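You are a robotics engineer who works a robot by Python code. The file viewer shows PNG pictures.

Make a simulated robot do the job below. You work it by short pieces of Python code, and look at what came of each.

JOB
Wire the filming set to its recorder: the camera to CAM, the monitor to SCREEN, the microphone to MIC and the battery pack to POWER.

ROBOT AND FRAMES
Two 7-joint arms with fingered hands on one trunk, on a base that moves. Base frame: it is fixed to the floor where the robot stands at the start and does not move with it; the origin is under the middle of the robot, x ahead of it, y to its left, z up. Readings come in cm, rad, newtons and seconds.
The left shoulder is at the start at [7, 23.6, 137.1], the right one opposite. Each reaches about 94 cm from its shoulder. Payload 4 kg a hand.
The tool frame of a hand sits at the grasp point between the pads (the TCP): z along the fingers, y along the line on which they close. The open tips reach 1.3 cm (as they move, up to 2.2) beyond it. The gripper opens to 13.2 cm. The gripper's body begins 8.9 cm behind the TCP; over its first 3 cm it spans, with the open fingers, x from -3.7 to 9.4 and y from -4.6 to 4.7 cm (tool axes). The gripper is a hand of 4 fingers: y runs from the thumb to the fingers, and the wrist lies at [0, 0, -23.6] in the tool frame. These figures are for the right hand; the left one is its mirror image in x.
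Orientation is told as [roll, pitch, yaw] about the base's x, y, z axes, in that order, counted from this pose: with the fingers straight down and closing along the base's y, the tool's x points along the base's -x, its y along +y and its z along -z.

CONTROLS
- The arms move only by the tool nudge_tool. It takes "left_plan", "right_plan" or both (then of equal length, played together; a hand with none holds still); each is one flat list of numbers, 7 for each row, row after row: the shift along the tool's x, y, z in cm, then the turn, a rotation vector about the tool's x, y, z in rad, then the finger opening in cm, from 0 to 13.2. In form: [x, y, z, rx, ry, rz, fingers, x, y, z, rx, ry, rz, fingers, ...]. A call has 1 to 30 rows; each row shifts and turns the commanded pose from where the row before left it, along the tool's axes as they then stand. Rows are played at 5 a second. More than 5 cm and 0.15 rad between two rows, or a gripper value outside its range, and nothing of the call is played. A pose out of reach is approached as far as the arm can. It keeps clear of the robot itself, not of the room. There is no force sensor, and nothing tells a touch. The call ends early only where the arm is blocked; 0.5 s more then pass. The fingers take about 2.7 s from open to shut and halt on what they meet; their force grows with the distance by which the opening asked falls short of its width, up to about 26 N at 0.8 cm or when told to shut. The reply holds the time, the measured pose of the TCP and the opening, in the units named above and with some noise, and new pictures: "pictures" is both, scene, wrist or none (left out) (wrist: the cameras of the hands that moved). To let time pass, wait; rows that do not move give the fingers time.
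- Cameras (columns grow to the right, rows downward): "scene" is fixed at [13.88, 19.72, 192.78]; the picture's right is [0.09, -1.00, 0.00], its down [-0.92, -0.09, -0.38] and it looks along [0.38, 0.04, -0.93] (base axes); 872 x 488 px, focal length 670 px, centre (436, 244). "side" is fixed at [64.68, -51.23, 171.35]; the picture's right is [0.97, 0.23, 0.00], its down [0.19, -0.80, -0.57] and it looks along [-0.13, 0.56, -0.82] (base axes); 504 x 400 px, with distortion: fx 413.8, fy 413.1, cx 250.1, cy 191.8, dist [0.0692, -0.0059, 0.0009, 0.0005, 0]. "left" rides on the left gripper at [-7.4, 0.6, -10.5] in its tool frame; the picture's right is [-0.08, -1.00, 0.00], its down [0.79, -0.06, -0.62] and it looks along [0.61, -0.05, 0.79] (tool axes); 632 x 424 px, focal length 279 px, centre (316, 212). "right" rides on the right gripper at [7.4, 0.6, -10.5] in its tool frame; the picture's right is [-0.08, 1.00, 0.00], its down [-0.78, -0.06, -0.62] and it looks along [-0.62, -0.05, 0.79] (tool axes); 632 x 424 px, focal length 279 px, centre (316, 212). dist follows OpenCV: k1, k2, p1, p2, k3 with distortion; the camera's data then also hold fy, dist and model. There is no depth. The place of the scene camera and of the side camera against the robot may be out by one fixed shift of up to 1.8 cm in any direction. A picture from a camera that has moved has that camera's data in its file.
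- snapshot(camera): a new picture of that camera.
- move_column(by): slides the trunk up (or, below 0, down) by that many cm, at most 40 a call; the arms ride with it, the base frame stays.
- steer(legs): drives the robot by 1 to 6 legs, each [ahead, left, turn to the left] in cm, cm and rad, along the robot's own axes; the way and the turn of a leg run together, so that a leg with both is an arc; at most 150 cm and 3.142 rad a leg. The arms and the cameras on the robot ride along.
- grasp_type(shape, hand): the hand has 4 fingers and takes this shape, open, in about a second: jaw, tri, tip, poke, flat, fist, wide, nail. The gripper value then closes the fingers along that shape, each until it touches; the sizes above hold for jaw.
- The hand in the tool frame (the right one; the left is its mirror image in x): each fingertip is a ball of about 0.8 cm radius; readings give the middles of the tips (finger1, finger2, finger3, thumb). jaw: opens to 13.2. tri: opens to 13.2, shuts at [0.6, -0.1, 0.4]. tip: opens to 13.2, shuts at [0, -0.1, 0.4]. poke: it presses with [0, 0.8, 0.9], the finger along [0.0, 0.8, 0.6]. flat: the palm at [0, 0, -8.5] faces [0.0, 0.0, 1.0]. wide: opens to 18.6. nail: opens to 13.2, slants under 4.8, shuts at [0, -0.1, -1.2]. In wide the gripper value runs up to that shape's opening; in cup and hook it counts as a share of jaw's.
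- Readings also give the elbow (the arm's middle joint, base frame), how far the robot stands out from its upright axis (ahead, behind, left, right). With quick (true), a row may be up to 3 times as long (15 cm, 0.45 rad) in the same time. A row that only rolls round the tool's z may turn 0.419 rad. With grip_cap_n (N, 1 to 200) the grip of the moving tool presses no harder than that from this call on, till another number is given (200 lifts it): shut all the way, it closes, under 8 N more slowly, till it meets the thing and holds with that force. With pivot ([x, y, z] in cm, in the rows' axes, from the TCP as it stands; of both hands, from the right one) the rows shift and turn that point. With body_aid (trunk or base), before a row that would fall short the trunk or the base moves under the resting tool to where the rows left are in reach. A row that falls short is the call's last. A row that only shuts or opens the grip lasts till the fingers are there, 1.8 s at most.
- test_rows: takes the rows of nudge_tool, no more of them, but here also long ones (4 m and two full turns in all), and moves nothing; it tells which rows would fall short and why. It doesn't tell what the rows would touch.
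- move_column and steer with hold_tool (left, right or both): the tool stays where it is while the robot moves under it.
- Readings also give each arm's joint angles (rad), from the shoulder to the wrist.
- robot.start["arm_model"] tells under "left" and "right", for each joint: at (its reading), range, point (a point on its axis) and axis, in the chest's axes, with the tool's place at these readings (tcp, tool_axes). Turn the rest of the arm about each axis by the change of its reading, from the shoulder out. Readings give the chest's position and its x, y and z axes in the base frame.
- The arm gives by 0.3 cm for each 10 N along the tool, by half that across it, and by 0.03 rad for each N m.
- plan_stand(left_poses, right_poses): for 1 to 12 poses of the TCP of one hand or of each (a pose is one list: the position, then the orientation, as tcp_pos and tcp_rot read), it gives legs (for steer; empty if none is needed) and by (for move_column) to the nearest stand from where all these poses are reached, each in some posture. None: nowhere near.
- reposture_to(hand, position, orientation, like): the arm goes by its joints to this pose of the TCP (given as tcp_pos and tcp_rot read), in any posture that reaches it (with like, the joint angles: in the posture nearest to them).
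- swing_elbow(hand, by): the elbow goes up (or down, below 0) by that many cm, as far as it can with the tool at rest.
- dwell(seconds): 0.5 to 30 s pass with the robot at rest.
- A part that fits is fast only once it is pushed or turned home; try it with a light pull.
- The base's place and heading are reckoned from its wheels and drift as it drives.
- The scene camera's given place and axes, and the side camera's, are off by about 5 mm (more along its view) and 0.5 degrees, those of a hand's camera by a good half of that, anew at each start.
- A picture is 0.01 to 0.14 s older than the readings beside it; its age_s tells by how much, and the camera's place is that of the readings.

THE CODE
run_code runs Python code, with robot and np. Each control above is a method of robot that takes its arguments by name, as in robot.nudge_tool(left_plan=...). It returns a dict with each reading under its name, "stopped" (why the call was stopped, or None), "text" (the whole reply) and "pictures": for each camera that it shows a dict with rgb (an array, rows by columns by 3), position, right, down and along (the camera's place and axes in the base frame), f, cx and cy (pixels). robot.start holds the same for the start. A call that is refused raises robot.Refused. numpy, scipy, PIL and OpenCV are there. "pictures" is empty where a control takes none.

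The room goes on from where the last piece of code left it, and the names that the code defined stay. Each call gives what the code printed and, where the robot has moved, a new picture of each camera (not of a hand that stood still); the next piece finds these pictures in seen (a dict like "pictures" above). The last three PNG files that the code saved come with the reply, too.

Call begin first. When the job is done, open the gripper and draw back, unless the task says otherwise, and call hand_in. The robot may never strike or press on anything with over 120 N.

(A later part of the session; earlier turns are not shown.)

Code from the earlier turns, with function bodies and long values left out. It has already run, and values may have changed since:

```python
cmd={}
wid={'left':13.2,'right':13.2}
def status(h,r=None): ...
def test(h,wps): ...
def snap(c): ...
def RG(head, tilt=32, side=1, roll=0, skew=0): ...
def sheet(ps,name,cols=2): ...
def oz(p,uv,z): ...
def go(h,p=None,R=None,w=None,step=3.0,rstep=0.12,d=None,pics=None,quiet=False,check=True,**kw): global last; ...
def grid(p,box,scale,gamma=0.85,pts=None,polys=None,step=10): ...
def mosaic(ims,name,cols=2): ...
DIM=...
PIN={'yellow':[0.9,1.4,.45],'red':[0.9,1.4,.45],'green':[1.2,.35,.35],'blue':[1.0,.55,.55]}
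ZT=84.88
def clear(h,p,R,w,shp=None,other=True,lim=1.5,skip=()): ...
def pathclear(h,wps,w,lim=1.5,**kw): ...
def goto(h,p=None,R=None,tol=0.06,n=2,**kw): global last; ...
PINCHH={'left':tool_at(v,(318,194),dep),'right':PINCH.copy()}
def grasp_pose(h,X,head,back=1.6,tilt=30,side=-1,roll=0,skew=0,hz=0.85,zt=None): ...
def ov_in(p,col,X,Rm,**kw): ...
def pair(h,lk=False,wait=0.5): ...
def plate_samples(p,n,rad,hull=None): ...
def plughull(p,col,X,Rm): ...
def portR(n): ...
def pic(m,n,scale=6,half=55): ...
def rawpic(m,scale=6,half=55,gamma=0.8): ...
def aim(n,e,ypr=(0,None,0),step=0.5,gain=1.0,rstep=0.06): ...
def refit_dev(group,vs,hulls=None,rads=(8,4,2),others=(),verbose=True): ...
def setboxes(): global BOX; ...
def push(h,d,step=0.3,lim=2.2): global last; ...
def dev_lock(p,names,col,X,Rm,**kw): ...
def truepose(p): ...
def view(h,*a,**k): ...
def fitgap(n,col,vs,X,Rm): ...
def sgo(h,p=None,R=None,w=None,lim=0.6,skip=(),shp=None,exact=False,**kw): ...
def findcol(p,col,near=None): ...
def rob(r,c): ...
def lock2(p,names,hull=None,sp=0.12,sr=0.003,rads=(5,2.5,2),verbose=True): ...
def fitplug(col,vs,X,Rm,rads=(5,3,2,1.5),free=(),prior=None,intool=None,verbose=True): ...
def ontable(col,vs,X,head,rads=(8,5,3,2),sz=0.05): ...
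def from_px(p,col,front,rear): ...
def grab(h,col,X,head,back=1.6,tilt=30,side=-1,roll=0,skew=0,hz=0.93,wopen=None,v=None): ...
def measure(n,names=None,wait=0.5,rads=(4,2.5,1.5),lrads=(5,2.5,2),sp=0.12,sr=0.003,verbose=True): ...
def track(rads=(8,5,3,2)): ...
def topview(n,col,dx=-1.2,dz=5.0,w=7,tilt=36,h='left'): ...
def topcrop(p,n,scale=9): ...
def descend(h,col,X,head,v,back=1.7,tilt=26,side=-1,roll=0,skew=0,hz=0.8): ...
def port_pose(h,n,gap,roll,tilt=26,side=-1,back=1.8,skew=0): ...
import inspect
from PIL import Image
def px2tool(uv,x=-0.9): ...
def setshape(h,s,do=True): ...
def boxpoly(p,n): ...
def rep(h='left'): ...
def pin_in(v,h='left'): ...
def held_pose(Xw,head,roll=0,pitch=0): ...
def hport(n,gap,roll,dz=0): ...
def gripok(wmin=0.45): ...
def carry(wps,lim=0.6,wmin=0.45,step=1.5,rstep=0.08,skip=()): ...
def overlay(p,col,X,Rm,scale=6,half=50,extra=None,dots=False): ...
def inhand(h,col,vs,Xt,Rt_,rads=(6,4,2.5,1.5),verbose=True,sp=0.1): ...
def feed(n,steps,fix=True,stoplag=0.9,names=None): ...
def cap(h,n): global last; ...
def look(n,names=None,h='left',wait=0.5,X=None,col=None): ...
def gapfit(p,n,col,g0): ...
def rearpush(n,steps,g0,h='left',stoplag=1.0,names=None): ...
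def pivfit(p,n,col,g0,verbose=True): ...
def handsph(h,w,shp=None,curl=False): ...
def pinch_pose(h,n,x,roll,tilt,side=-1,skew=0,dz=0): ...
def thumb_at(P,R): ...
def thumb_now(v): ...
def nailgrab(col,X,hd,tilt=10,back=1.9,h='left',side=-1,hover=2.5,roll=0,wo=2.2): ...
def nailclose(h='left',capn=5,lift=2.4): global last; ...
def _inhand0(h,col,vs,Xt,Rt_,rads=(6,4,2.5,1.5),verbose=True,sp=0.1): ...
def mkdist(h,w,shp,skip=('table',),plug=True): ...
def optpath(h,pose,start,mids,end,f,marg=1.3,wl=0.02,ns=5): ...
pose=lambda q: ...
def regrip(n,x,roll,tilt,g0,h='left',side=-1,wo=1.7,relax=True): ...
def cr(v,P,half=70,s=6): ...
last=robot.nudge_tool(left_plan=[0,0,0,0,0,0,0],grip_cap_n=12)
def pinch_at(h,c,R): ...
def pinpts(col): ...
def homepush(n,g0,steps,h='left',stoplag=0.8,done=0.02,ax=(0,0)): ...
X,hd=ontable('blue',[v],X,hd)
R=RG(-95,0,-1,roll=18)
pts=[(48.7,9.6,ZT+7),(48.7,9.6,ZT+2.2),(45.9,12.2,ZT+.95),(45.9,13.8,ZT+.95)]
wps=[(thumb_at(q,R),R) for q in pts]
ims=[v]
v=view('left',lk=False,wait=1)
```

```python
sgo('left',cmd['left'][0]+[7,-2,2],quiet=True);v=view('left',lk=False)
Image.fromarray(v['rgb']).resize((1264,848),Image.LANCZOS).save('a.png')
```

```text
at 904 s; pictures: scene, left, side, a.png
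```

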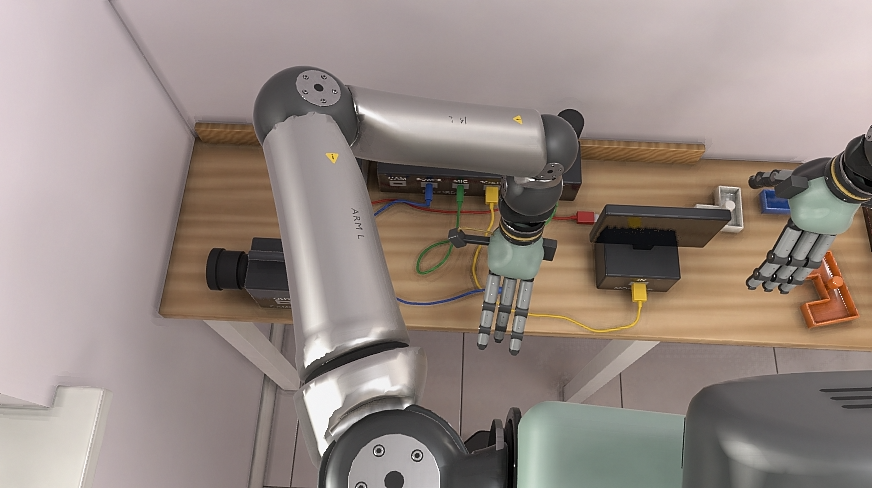

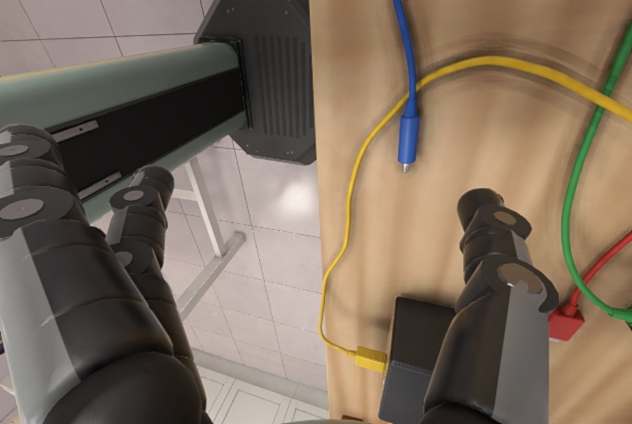

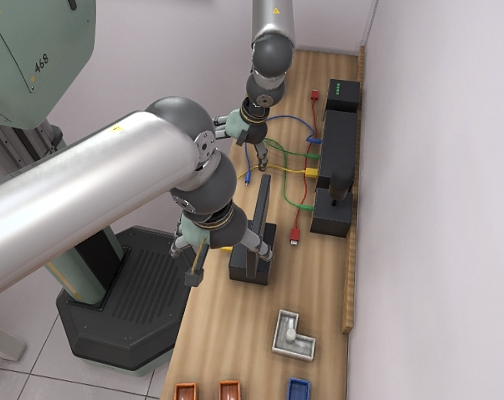

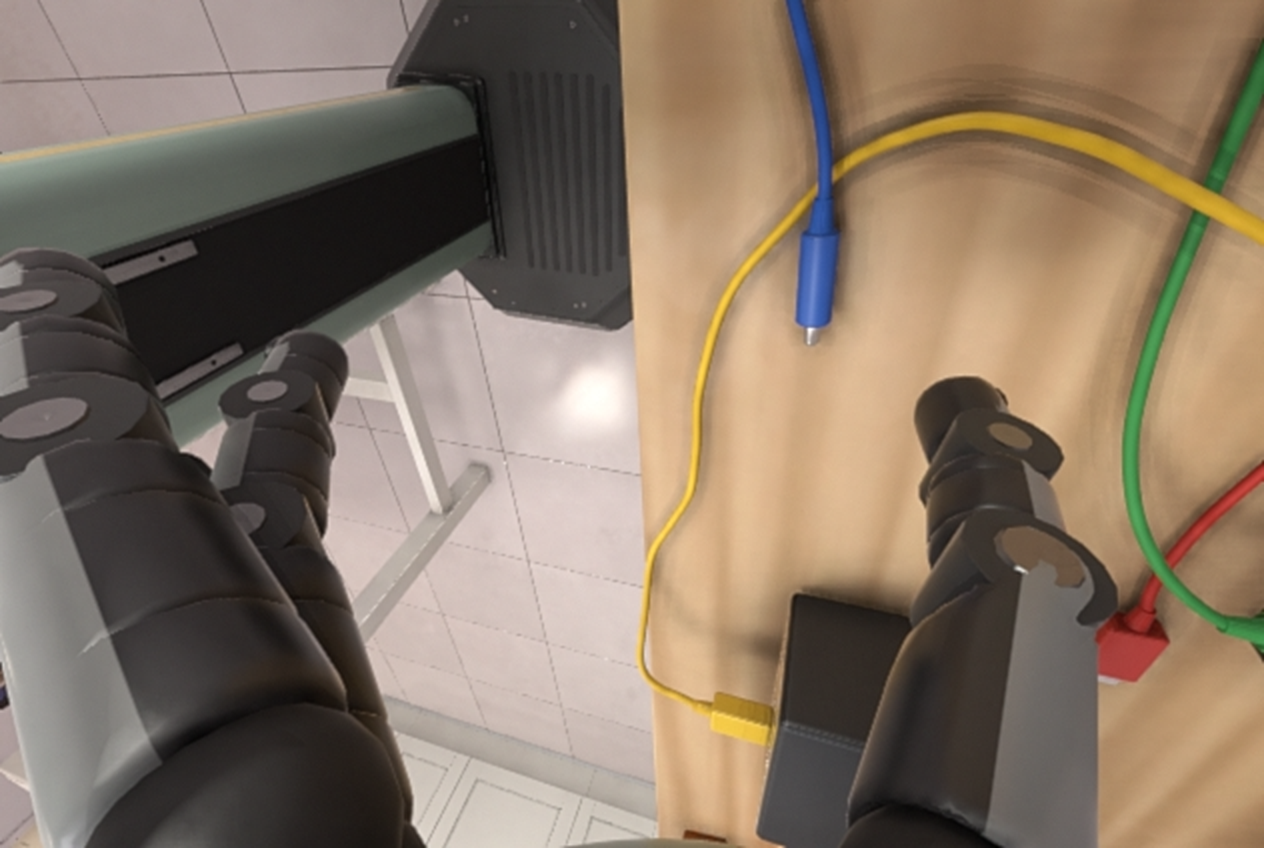

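```python
Q=np.array([oz(v,uv,ZT+.35) for uv in [(412,85),(410,55),(404,25),(397,2)]]);print(Q)
go('left',cmd['left'][0]+[2,4,2],quiet=True);sgo('left',(48.3,19.5,95),RG(-80,0,-1),w=13.2,quiet=True)
setshape('left','nail');go('left',w=1.6,quiet=True)
sgo('left',(48.3,19.5,88.5),RG(-80,0,-1),quiet=True,shp='nail');v=view('left',lk=False)
Image.fromarray(v['rgb']).resize((1264,848),Image.LANCZOS).save('a.png')
```

```text
[[49.23 15.44 85.23]
 [48.81 17.   85.23]
 [48.22 18.41 85.23]
 [47.68 19.41 85.23]]
nail 13.07 [[-2.34, 10.32, -1.26], [-0.07, 7.39, 0.53], [2.26, 10.21, -1.19], [0.05, -7.52, 0.29]]
at 913 s; pictures: scene, left, side, a.png
```

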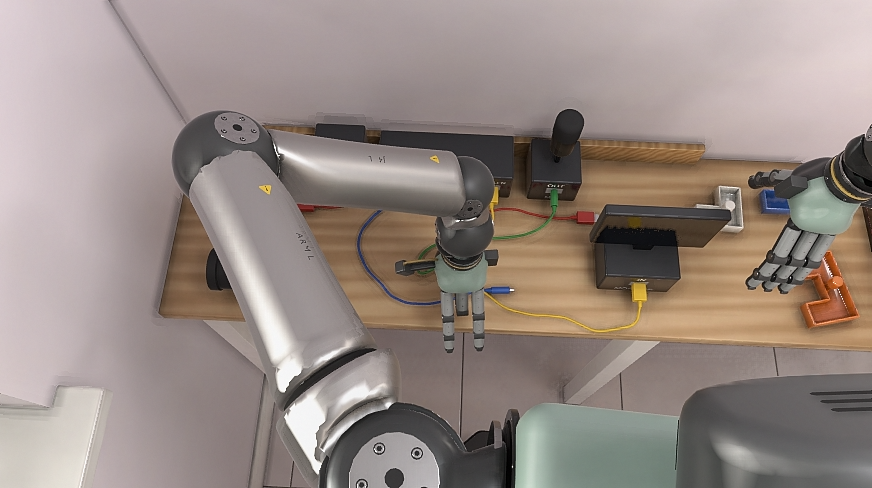

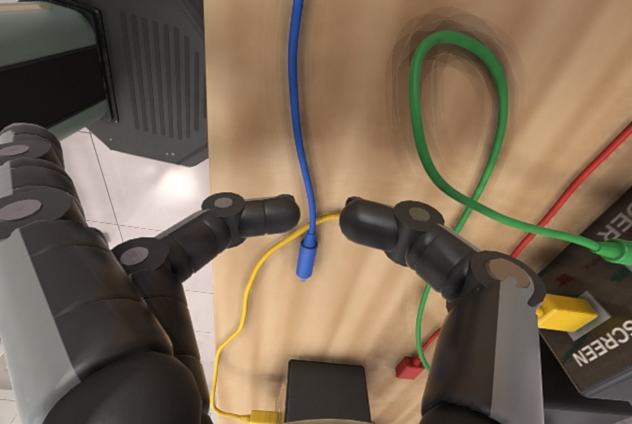

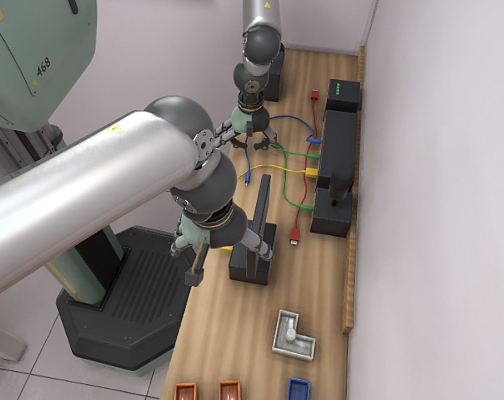

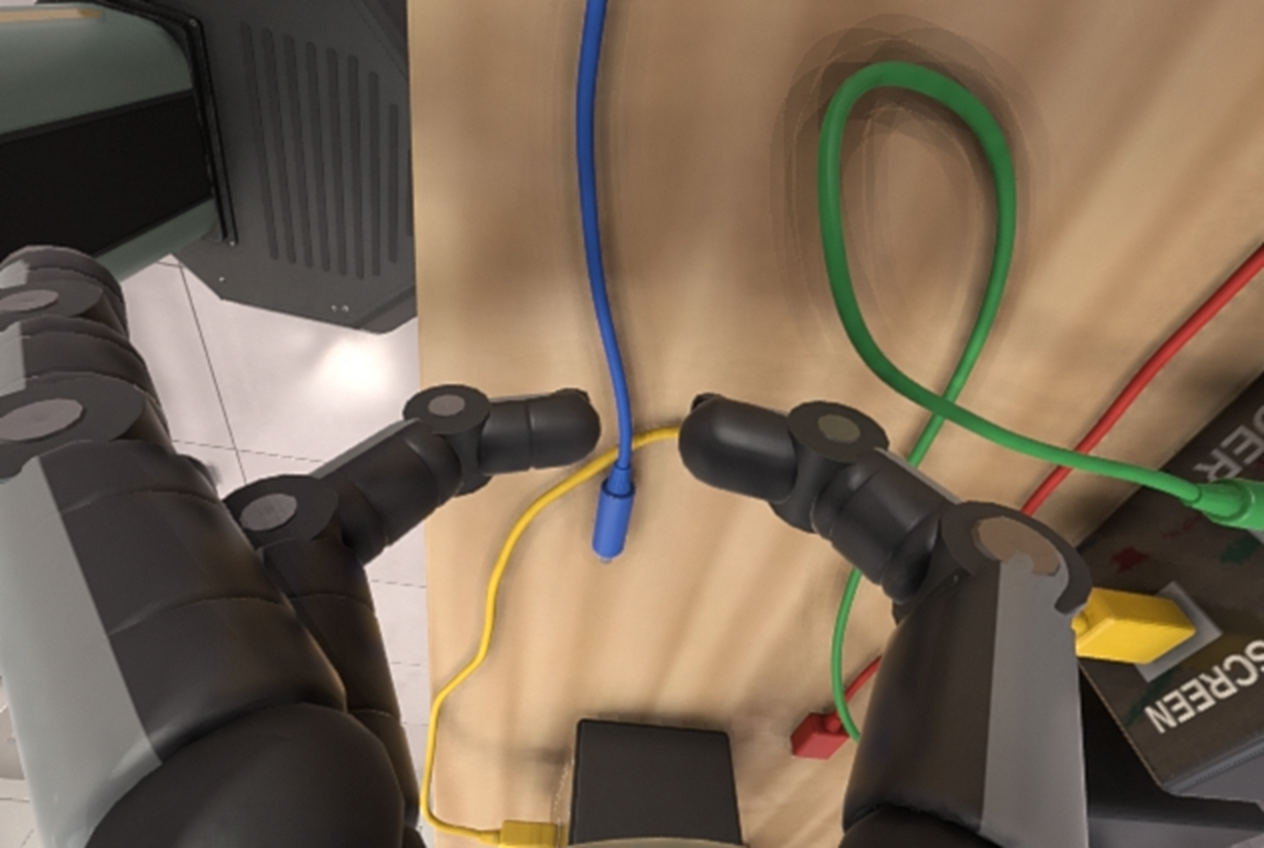

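```python
Q=np.array([oz(v,uv,ZT+.25) for uv in [(308,185),(301,155),(296,125),(293,95)]]);print(Q)
def cordpinch(P,head,h='left',capn=12):
    global last
    gp,gR=grasp_pose(h,P,head,0,0,-1,hz=0.9);print(clear(h,gp,gR,1.6))
    sgo(h,gp+[0,0,1.6],gR,w=1.6,step=1.5,quiet=True);v=view(h,lk=False)
    t,Rt=truepose(v);c=t+Rt@PINCHH[h]
    push(h,np.r_[P[:2],ZT+0.95]-c,step=0.6);v=view(h,lk=False);rep(h)
    push(h,(0,0,-0.2));v=view(h,lk=False);rep(h);t,Rt=truepose(v);print(t+Rt@PINCHH[h]-[0,0,ZT]);ims=[v]
    last=robot.nudge_tool(**{h+'_plan':[0,0,0,0,0,0,0]},grip_cap_n=capn);wid[h]=0
    v=view(h,lk=False,wait=1);rep(h)
    push(h,(0,0,2.5),step=0.6);v=view(h,lk=False);rep(h);ims.append(v)
    return ims
P=np.r_[np.interp(19.8,Q[:,1],Q[:,0]),19.8,ZT];print(P)
ims=cordpinch(P,-82)
go('left',d=(0.5,-0.5,4),step=0.7,quiet=True);ims.append(view('left',lk=False))
go('left',d=(0.5,-1,3),step=0.7,quiet=True);ims.append(view('left',lk=False));sheet(ims,'a.png')
```

```text
[[48.39 18.12 85.13]
 [47.58 19.87 85.13]
 [46.98 21.4  85.13]
 [46.54 22.77 85.13]]
[47.61 19.8  84.88]
[(-0.01, 'table', 'f2'), (0.11, 'table', 'th')]
t 915.9 lag [0.23 0.03 0.17] tips [[-2.36, 10.19, -1.3], [0.04, 1.62, -1.08], [2.29, 10.28, -1.25], [0.02, -1.7, -1.22]] w 1.66
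t 917.0 lag [0.27 0.06 0.47] tips [[-2.36, 10.19, -1.3], [-0.03, 1.62, -1.12], [2.29, 10.28, -1.25], [-0.08, -1.78, -1.3]] w 1.65
[47.7  19.63  0.95]
t 918.7 lag [0.26 0.11 0.41] tips [[-2.32, 9.75, -0.75], [0.02, 0.62, -1.0], [2.25, 9.78, -0.82], [0.11, -1.05, -1.35]] w 0.02
t 920.6 lag [0.21 0.08 0.17] tips [[-2.3, 7.83, 0.43], [0.02, 0.62, -1.0], [2.35, 7.72, 0.37], [0.02, -1.01, -1.2]] w 0.02
at 925 s; pictures: scene, left, side, a.png
```

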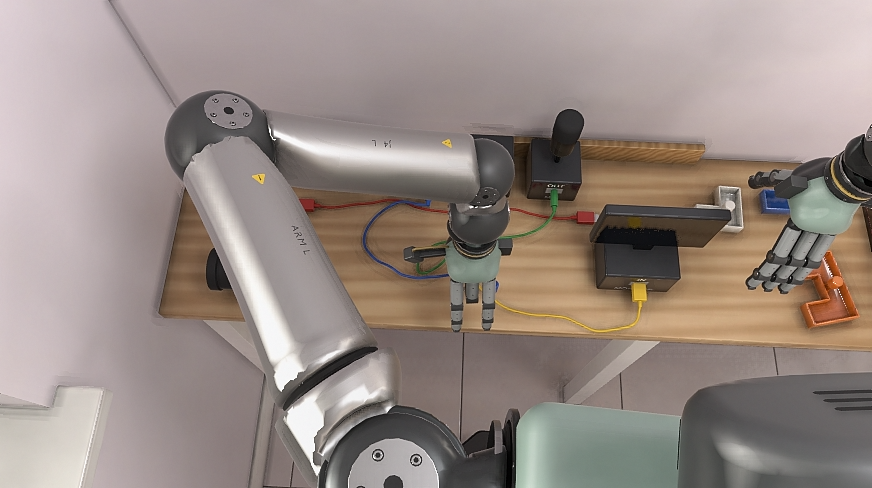

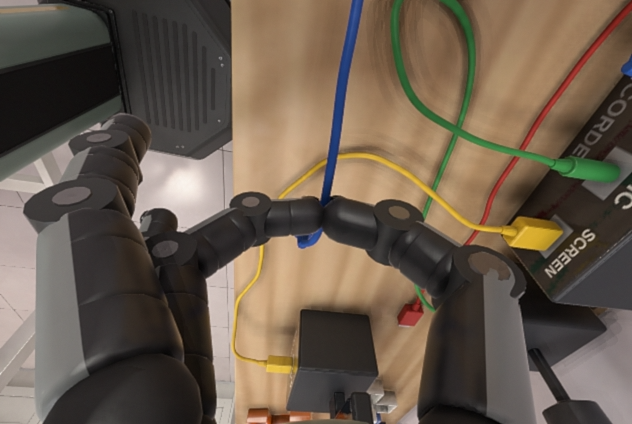

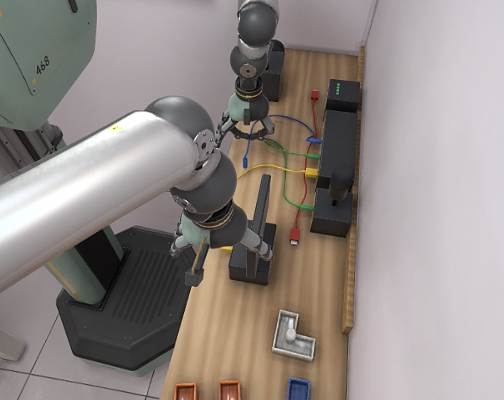

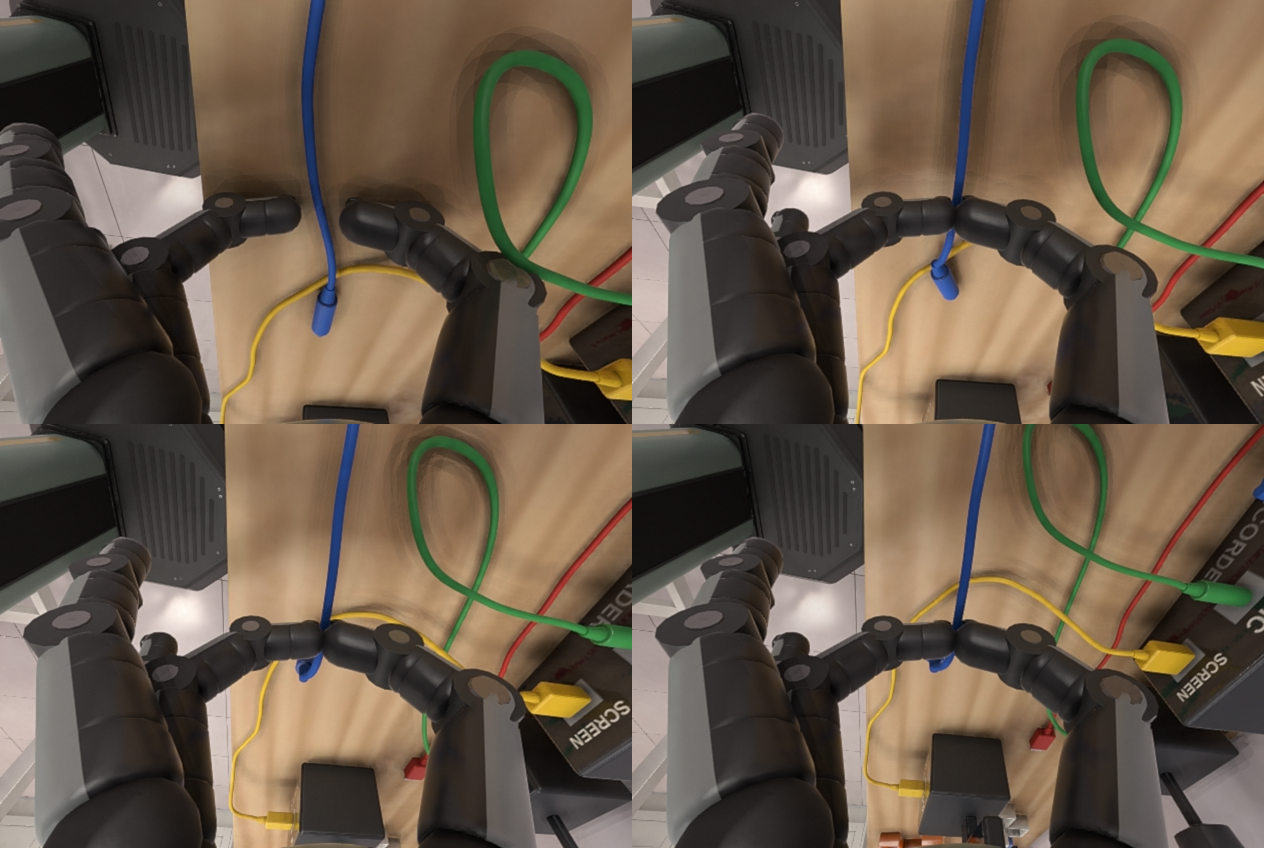

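```python
status()
import inspect
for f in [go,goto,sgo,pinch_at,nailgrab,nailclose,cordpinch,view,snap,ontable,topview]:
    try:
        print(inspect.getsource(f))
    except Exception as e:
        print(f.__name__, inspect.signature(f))
```

```text
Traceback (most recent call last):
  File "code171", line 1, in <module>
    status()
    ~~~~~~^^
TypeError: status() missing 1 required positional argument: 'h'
at 925 s; pictures: none, as the robot has not moved
```

```python
import inspect
status('left')
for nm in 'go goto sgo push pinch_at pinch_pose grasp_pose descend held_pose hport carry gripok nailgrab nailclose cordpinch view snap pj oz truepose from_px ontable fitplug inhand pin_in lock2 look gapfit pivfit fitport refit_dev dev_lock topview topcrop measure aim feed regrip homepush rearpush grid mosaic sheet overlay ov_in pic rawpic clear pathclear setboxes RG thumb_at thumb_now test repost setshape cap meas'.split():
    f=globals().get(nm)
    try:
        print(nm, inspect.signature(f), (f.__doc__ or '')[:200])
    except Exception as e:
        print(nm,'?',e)
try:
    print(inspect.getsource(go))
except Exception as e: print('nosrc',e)
```

```text
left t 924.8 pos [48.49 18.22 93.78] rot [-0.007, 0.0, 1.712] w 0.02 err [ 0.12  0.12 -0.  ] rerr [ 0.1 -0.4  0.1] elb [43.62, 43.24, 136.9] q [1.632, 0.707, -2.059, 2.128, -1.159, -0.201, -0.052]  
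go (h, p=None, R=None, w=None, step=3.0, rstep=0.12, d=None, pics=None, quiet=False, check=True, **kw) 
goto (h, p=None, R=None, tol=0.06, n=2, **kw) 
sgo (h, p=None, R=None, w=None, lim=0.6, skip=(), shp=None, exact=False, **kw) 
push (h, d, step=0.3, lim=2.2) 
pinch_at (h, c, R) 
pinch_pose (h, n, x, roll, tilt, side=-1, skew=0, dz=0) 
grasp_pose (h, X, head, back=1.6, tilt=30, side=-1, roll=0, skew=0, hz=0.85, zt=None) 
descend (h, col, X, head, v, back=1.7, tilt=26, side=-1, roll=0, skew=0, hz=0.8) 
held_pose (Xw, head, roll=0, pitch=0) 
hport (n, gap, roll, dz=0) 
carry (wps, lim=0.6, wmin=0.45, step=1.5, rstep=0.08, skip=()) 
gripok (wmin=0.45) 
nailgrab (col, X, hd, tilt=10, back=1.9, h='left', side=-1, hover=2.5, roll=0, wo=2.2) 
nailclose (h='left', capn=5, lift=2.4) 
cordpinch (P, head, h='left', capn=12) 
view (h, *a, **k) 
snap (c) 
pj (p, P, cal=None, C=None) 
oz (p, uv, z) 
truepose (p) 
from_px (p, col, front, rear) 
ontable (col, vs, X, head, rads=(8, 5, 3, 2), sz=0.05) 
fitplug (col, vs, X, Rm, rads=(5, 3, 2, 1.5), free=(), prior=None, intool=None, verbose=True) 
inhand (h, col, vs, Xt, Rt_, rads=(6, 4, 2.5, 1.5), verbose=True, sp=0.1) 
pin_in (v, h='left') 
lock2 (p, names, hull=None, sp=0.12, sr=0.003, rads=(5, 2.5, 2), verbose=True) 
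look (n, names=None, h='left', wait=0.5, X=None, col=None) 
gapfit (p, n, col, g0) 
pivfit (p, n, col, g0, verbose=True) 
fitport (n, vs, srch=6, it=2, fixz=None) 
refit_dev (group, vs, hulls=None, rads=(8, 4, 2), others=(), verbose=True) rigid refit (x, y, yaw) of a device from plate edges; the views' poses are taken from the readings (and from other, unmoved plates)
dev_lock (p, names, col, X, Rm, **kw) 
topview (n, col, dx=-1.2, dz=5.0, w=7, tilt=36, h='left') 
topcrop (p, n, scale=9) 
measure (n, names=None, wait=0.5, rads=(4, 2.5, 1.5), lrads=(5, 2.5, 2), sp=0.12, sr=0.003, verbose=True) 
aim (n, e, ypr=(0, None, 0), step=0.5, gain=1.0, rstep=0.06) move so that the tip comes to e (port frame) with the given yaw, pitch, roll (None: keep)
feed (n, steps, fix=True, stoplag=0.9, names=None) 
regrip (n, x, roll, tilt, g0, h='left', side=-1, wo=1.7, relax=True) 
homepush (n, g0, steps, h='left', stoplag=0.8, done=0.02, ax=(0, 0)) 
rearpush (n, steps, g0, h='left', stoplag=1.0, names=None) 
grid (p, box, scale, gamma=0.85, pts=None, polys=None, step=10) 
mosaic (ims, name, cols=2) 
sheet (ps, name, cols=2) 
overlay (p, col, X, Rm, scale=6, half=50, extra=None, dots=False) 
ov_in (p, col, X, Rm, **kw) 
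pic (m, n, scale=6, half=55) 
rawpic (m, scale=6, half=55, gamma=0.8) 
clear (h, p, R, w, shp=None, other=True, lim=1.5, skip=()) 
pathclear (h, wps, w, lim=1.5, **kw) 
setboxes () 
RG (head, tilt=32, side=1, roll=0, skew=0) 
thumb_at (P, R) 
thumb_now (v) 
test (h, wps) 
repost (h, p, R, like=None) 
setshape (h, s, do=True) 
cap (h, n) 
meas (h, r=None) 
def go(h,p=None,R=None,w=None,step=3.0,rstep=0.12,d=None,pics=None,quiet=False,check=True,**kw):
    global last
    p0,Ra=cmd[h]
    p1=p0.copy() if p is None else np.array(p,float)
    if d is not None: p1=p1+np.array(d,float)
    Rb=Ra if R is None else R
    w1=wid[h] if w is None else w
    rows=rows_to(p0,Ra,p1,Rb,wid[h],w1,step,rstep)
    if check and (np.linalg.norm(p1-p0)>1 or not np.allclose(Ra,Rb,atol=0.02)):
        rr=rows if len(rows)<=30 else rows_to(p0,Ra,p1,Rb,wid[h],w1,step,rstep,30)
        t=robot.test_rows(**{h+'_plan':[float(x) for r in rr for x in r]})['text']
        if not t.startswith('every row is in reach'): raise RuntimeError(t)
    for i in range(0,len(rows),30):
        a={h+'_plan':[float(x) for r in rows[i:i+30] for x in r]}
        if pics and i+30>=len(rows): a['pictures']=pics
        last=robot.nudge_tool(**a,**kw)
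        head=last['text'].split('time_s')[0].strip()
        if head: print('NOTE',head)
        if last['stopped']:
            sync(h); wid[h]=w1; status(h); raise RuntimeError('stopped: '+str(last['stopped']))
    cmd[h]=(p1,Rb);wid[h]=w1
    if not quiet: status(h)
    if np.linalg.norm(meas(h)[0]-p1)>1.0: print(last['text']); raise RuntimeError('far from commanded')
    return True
at 925 s; pictures: none, as the robot has not moved
```

```python
from PIL import Image
ps={c:snap(c) for c in ['scene','side','left']}
for c,p in ps.items():
    Image.fromarray(p['rgb']).save(f'/tmp/s_{c}.png') if False else Image.fromarray(p['rgb']).resize((p['rgb'].shape[1]*2,p['rgb'].shape[0]*2),Image.LANCZOS).save(f's_{c}.png')
```

```text
at 925 s; pictures: s_scene.png, s_side.png, s_left.png
```

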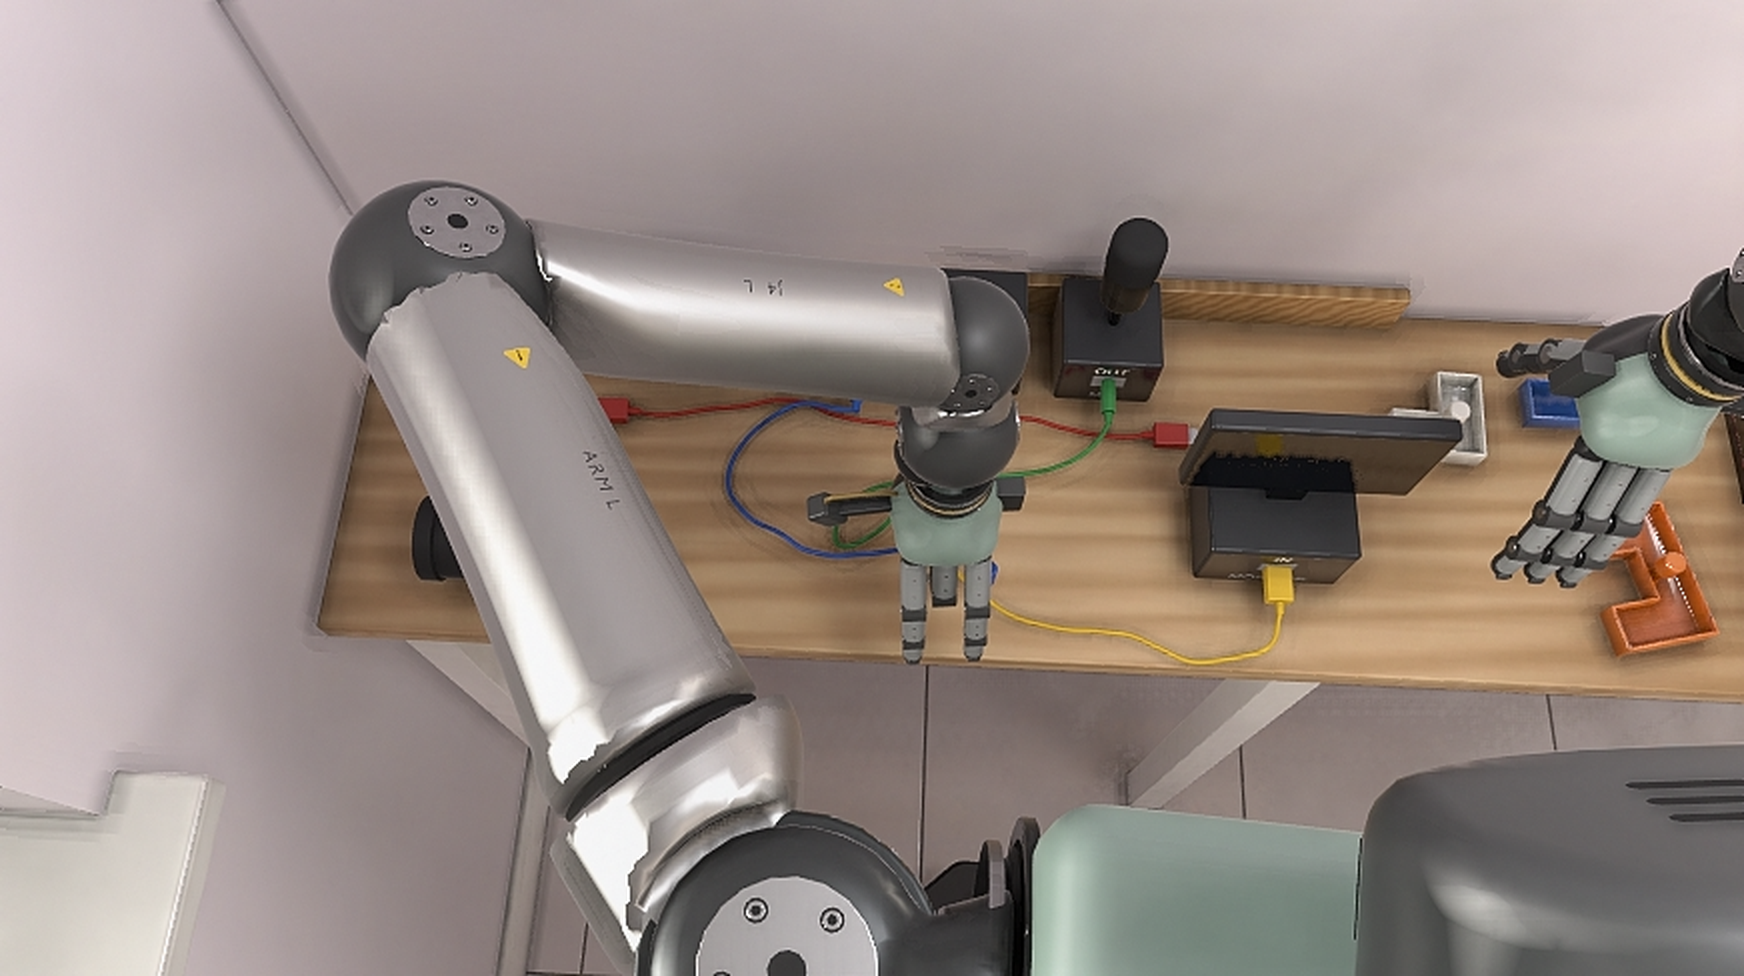

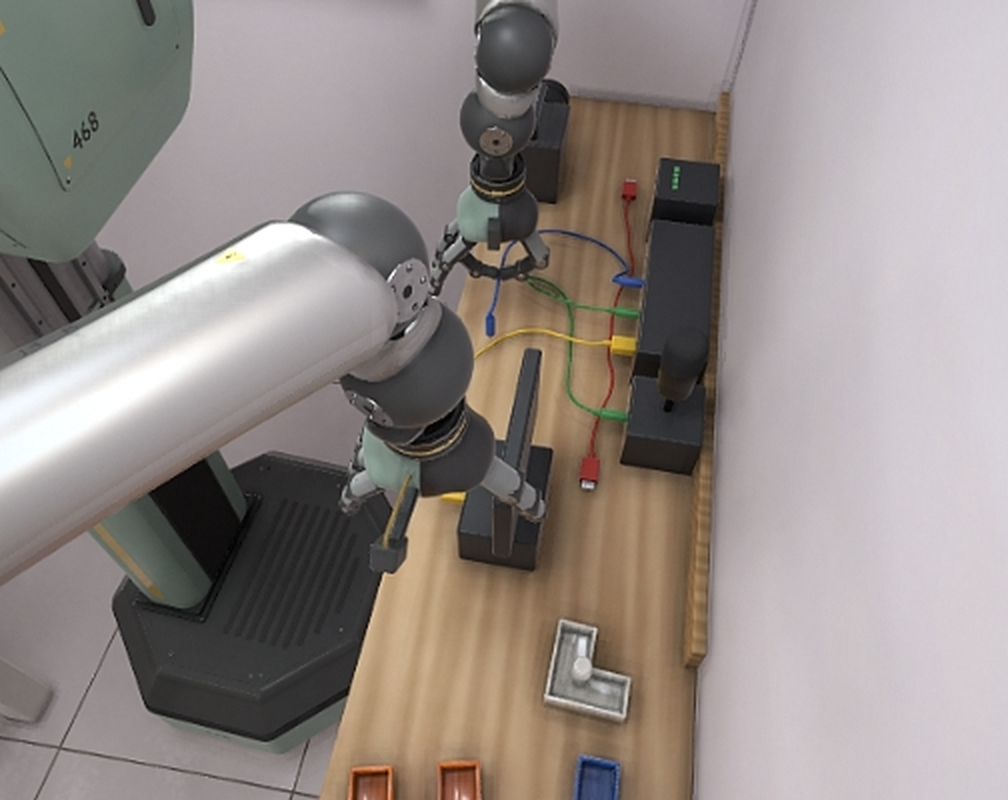

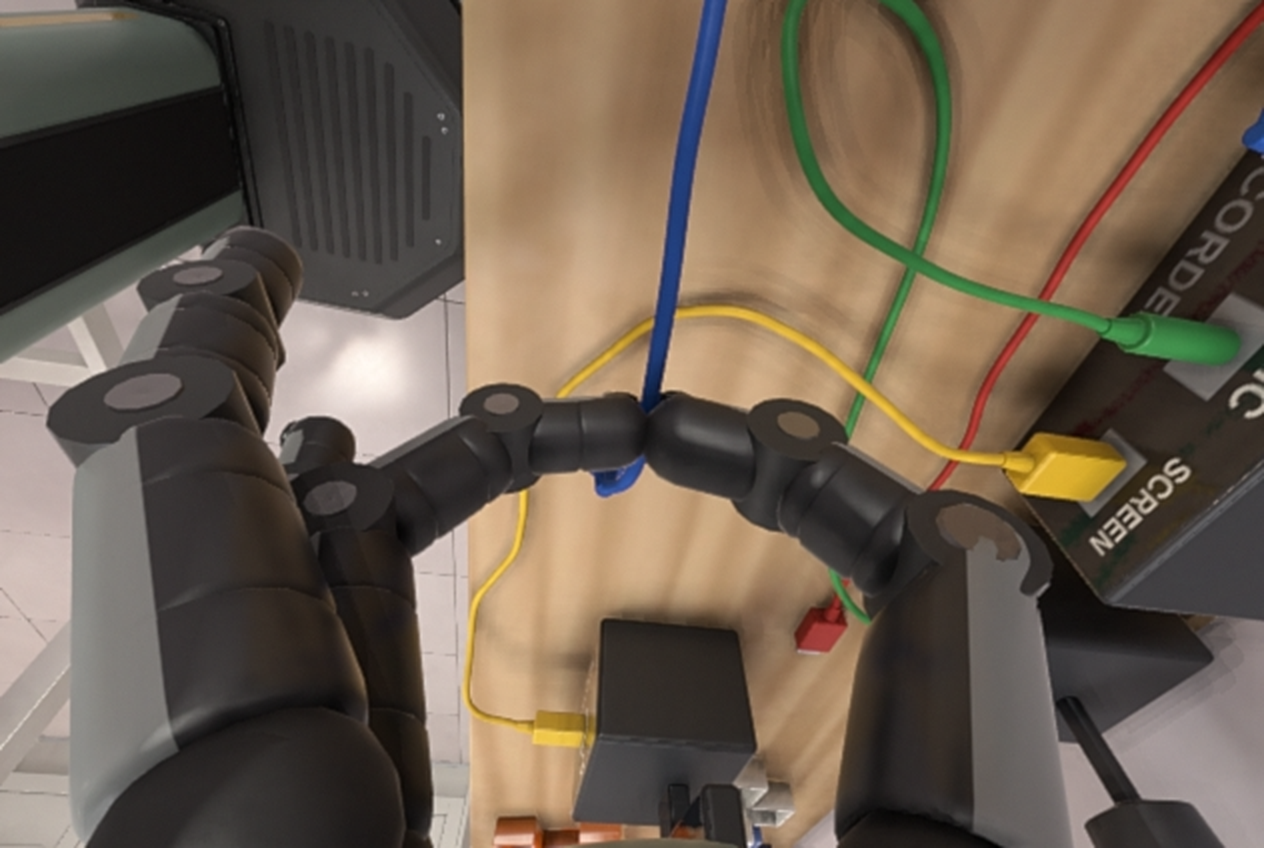

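```python
h='left'
R=RG(-86,0,-1)
p,R=pinch_at(h,np.array([52.2,10.5,95.8]),R)
print(pathclear(h,[(p,R)],0,lim=1.5,shp='curl'))
go(h,p,R,step=1.2,rstep=0.05)
v=view(h,lk=False,wait=1)
s=snap('side');sc=snap('scene')
mosaic([grid(v,(200,120,440,320),3),grid(s,(210,120,330,220),6)],'a.png')
```

```text
[]
left t 927.2 pos [52.42 10.35 94.72] rot [-0.002, -0.002, 1.637] w 0.02 err [ 0.24 -0.07  0.03] rerr [ 0.1 -0.1 -0.2] elb [47.94, 36.17, 137.81] q [1.649, 0.459, -2.012, 1.953, -1.168, -0.089, -0.035]
at 928 s; pictures: scene, left, side, a.png
```

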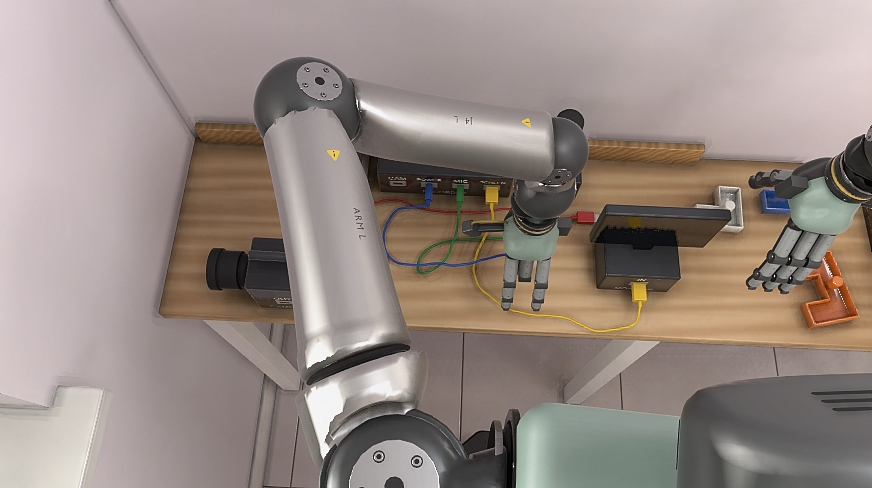

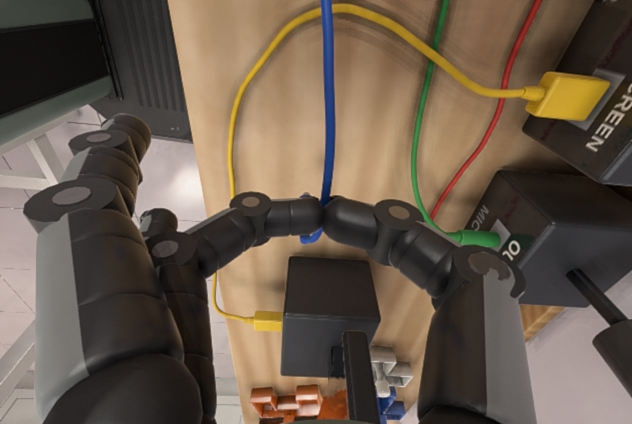

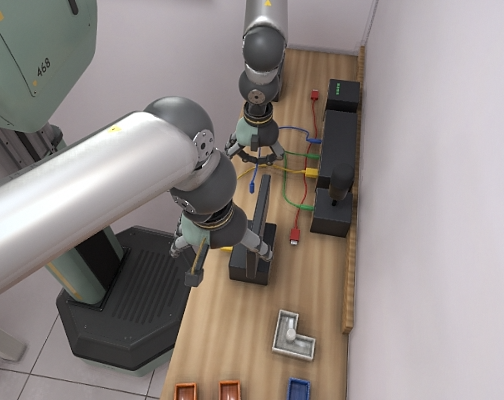

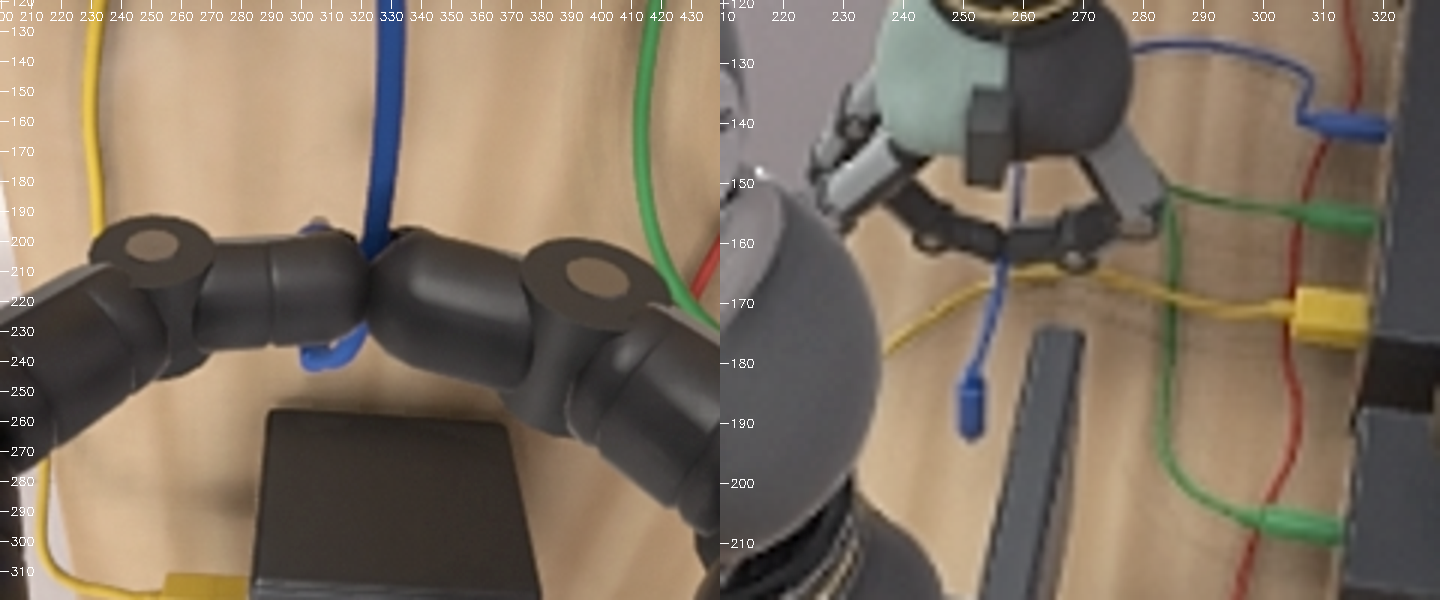

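```python
for z in (85,86,87,88,89,90,91,92,93):
    print(z,'tipL',oz(v,(306,192),z),'topL',oz(v,(305,241),z),'| tipS',oz(s,(251,193),z),'topS',oz(s,(251.5,182),z))
print(DIM,PIN)
```

```text
85 tipL [52.4   4.21 85.  ] topL [53.04 -1.51 85.  ] | tipS [51.23  7.07 85.  ] topS [50.56 10.47 85.  ]
86 tipL [52.33  4.88 86.  ] topL [52.94 -0.55 86.  ] | tipS [51.39  6.4  86.  ] topS [50.73  9.76 86.  ]
87 tipL [52.27  5.55 87.  ] topL [52.85  0.41 87.  ] | tipS [51.54  5.72 87.  ] topS [50.89  9.04 87.  ]
88 tipL [52.21  6.22 88.  ] topL [52.75  1.37 88.  ] | tipS [51.7   5.05 88.  ] topS [51.05  8.33 88.  ]
89 tipL [52.14  6.89 89.  ] topL [52.65  2.32 89.  ] | tipS [51.85  4.37 89.  ] topS [51.22  7.62 89.  ]
90 tipL [52.08  7.56 90.  ] topL [52.56  3.28 90.  ] | tipS [52.01  3.7  90.  ] topS [51.38  6.9  90.  ]
91 tipL [52.02  8.23 91.  ] topL [52.46  4.24 91.  ] | tipS [52.16  3.02 91.  ] topS [51.54  6.19 91.  ]
92 tipL [51.95  8.9  92.  ] topL [52.37  5.2  92.  ] | tipS [52.32  2.35 92.  ] topS [51.71  5.47 92.  ]
93 tipL [51.89  9.57 93.  ] topL [52.27  6.16 93.  ] | tipS [52.48  1.67 93.  ] topS [51.87  4.76 93.  ]
{'yellow': array([2.94, 2.08, 1.1 , 1.  , 0.36, 0.26]), 'red': array([2.94, 2.05, 1.09, 1.  , 0.36, 0.26]), 'green': array([3.03, 1.15, 1.13, 1.03, 0.38, 0.26]), 'blue': array([3.03, 1.15, 1.13, 1.03, 0.38, 0.26])} {'yellow': [0.85, 1.4, 0.45], 'red': [0.85, 1.4, 0.45], 'green': [1.4, 0.35, 0.35], 'blue': [0.93, 0.55, 0.55]}
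at 928 s; pictures: none, as the robot has not moved
```

```python
ims=[]
for c in ([52.2,10.0,94.2],[52.2,11.0,93.2],[52.2,12.6,91.8],[52.2,14.0,90.0],[52.2,15.0,88.4]):
    p,R_=pinch_at(h,np.array(c),R)
    print(pathclear(h,[(p,R)],0,lim=1.0,shp='curl'))
    go(h,p,R,step=0.6,quiet=True)
    v=view(h,lk=False,wait=0.3);s=snap('side')
    ims+= [grid(s,(210,120,330,220),4)]
ims.append(grid(v,(240,150,400,283),3))
mosaic(ims,'a.png',cols=3)
```

```text
[]
Traceback (most recent call last):
  File "code177", line 6, in <module>
    v=view(h,lk=False,wait=0.3);s=snap('side')
  File "code56", line 21, in view
    p=_view(h,*a,**k);q=dict(p);q.pop('dv',None);t=truepose(q);p['tcp']=t;p['st'][h]=(t,)+p['st'][h][1:];return p
  File "code30", line 4, in view
    if wait: last=robot.dwell(seconds=wait)
                  ~~~~~~~~~~~^^^^^^^^^^^^^^
Refused: 0.3 is not a number from 0.5 to 30
at 929 s; pictures: scene, left, side
```

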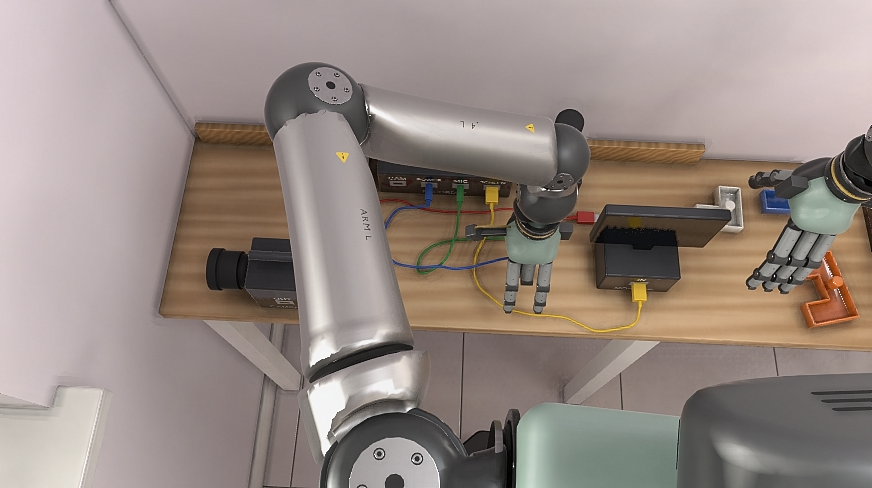

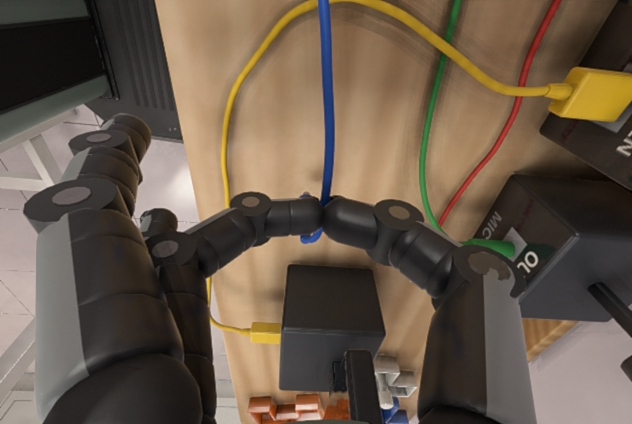

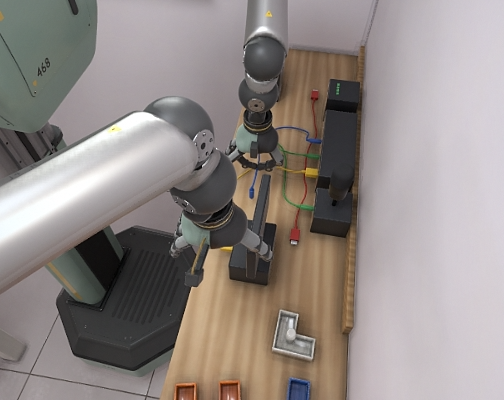

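```python
ims=[]
for c in ([52.2,10.4,93.4],[52.2,11.4,92.8],[52.2,12.8,91.7],[52.2,14.0,90.0],[52.2,15.0,88.4]):
    p,R_=pinch_at(h,np.array(c),R)
    print(pathclear(h,[(p,R)],0,lim=1.0,shp='curl'))
    go(h,p,R,step=0.6,quiet=True)
    v=view(h,lk=False,wait=0.5);s=snap('side')
    ims+= [grid(s,(210,120,330,220),4)]
ims.append(grid(v,(240,150,400,283),3))
mosaic(ims,'a.png',cols=3)
```

```text
[]
[]
[]
[]
[(0.96, 'table', 'f1'), (0.96, 'table', 'f3')]
at 937 s; pictures: scene, left, side, a.png
```

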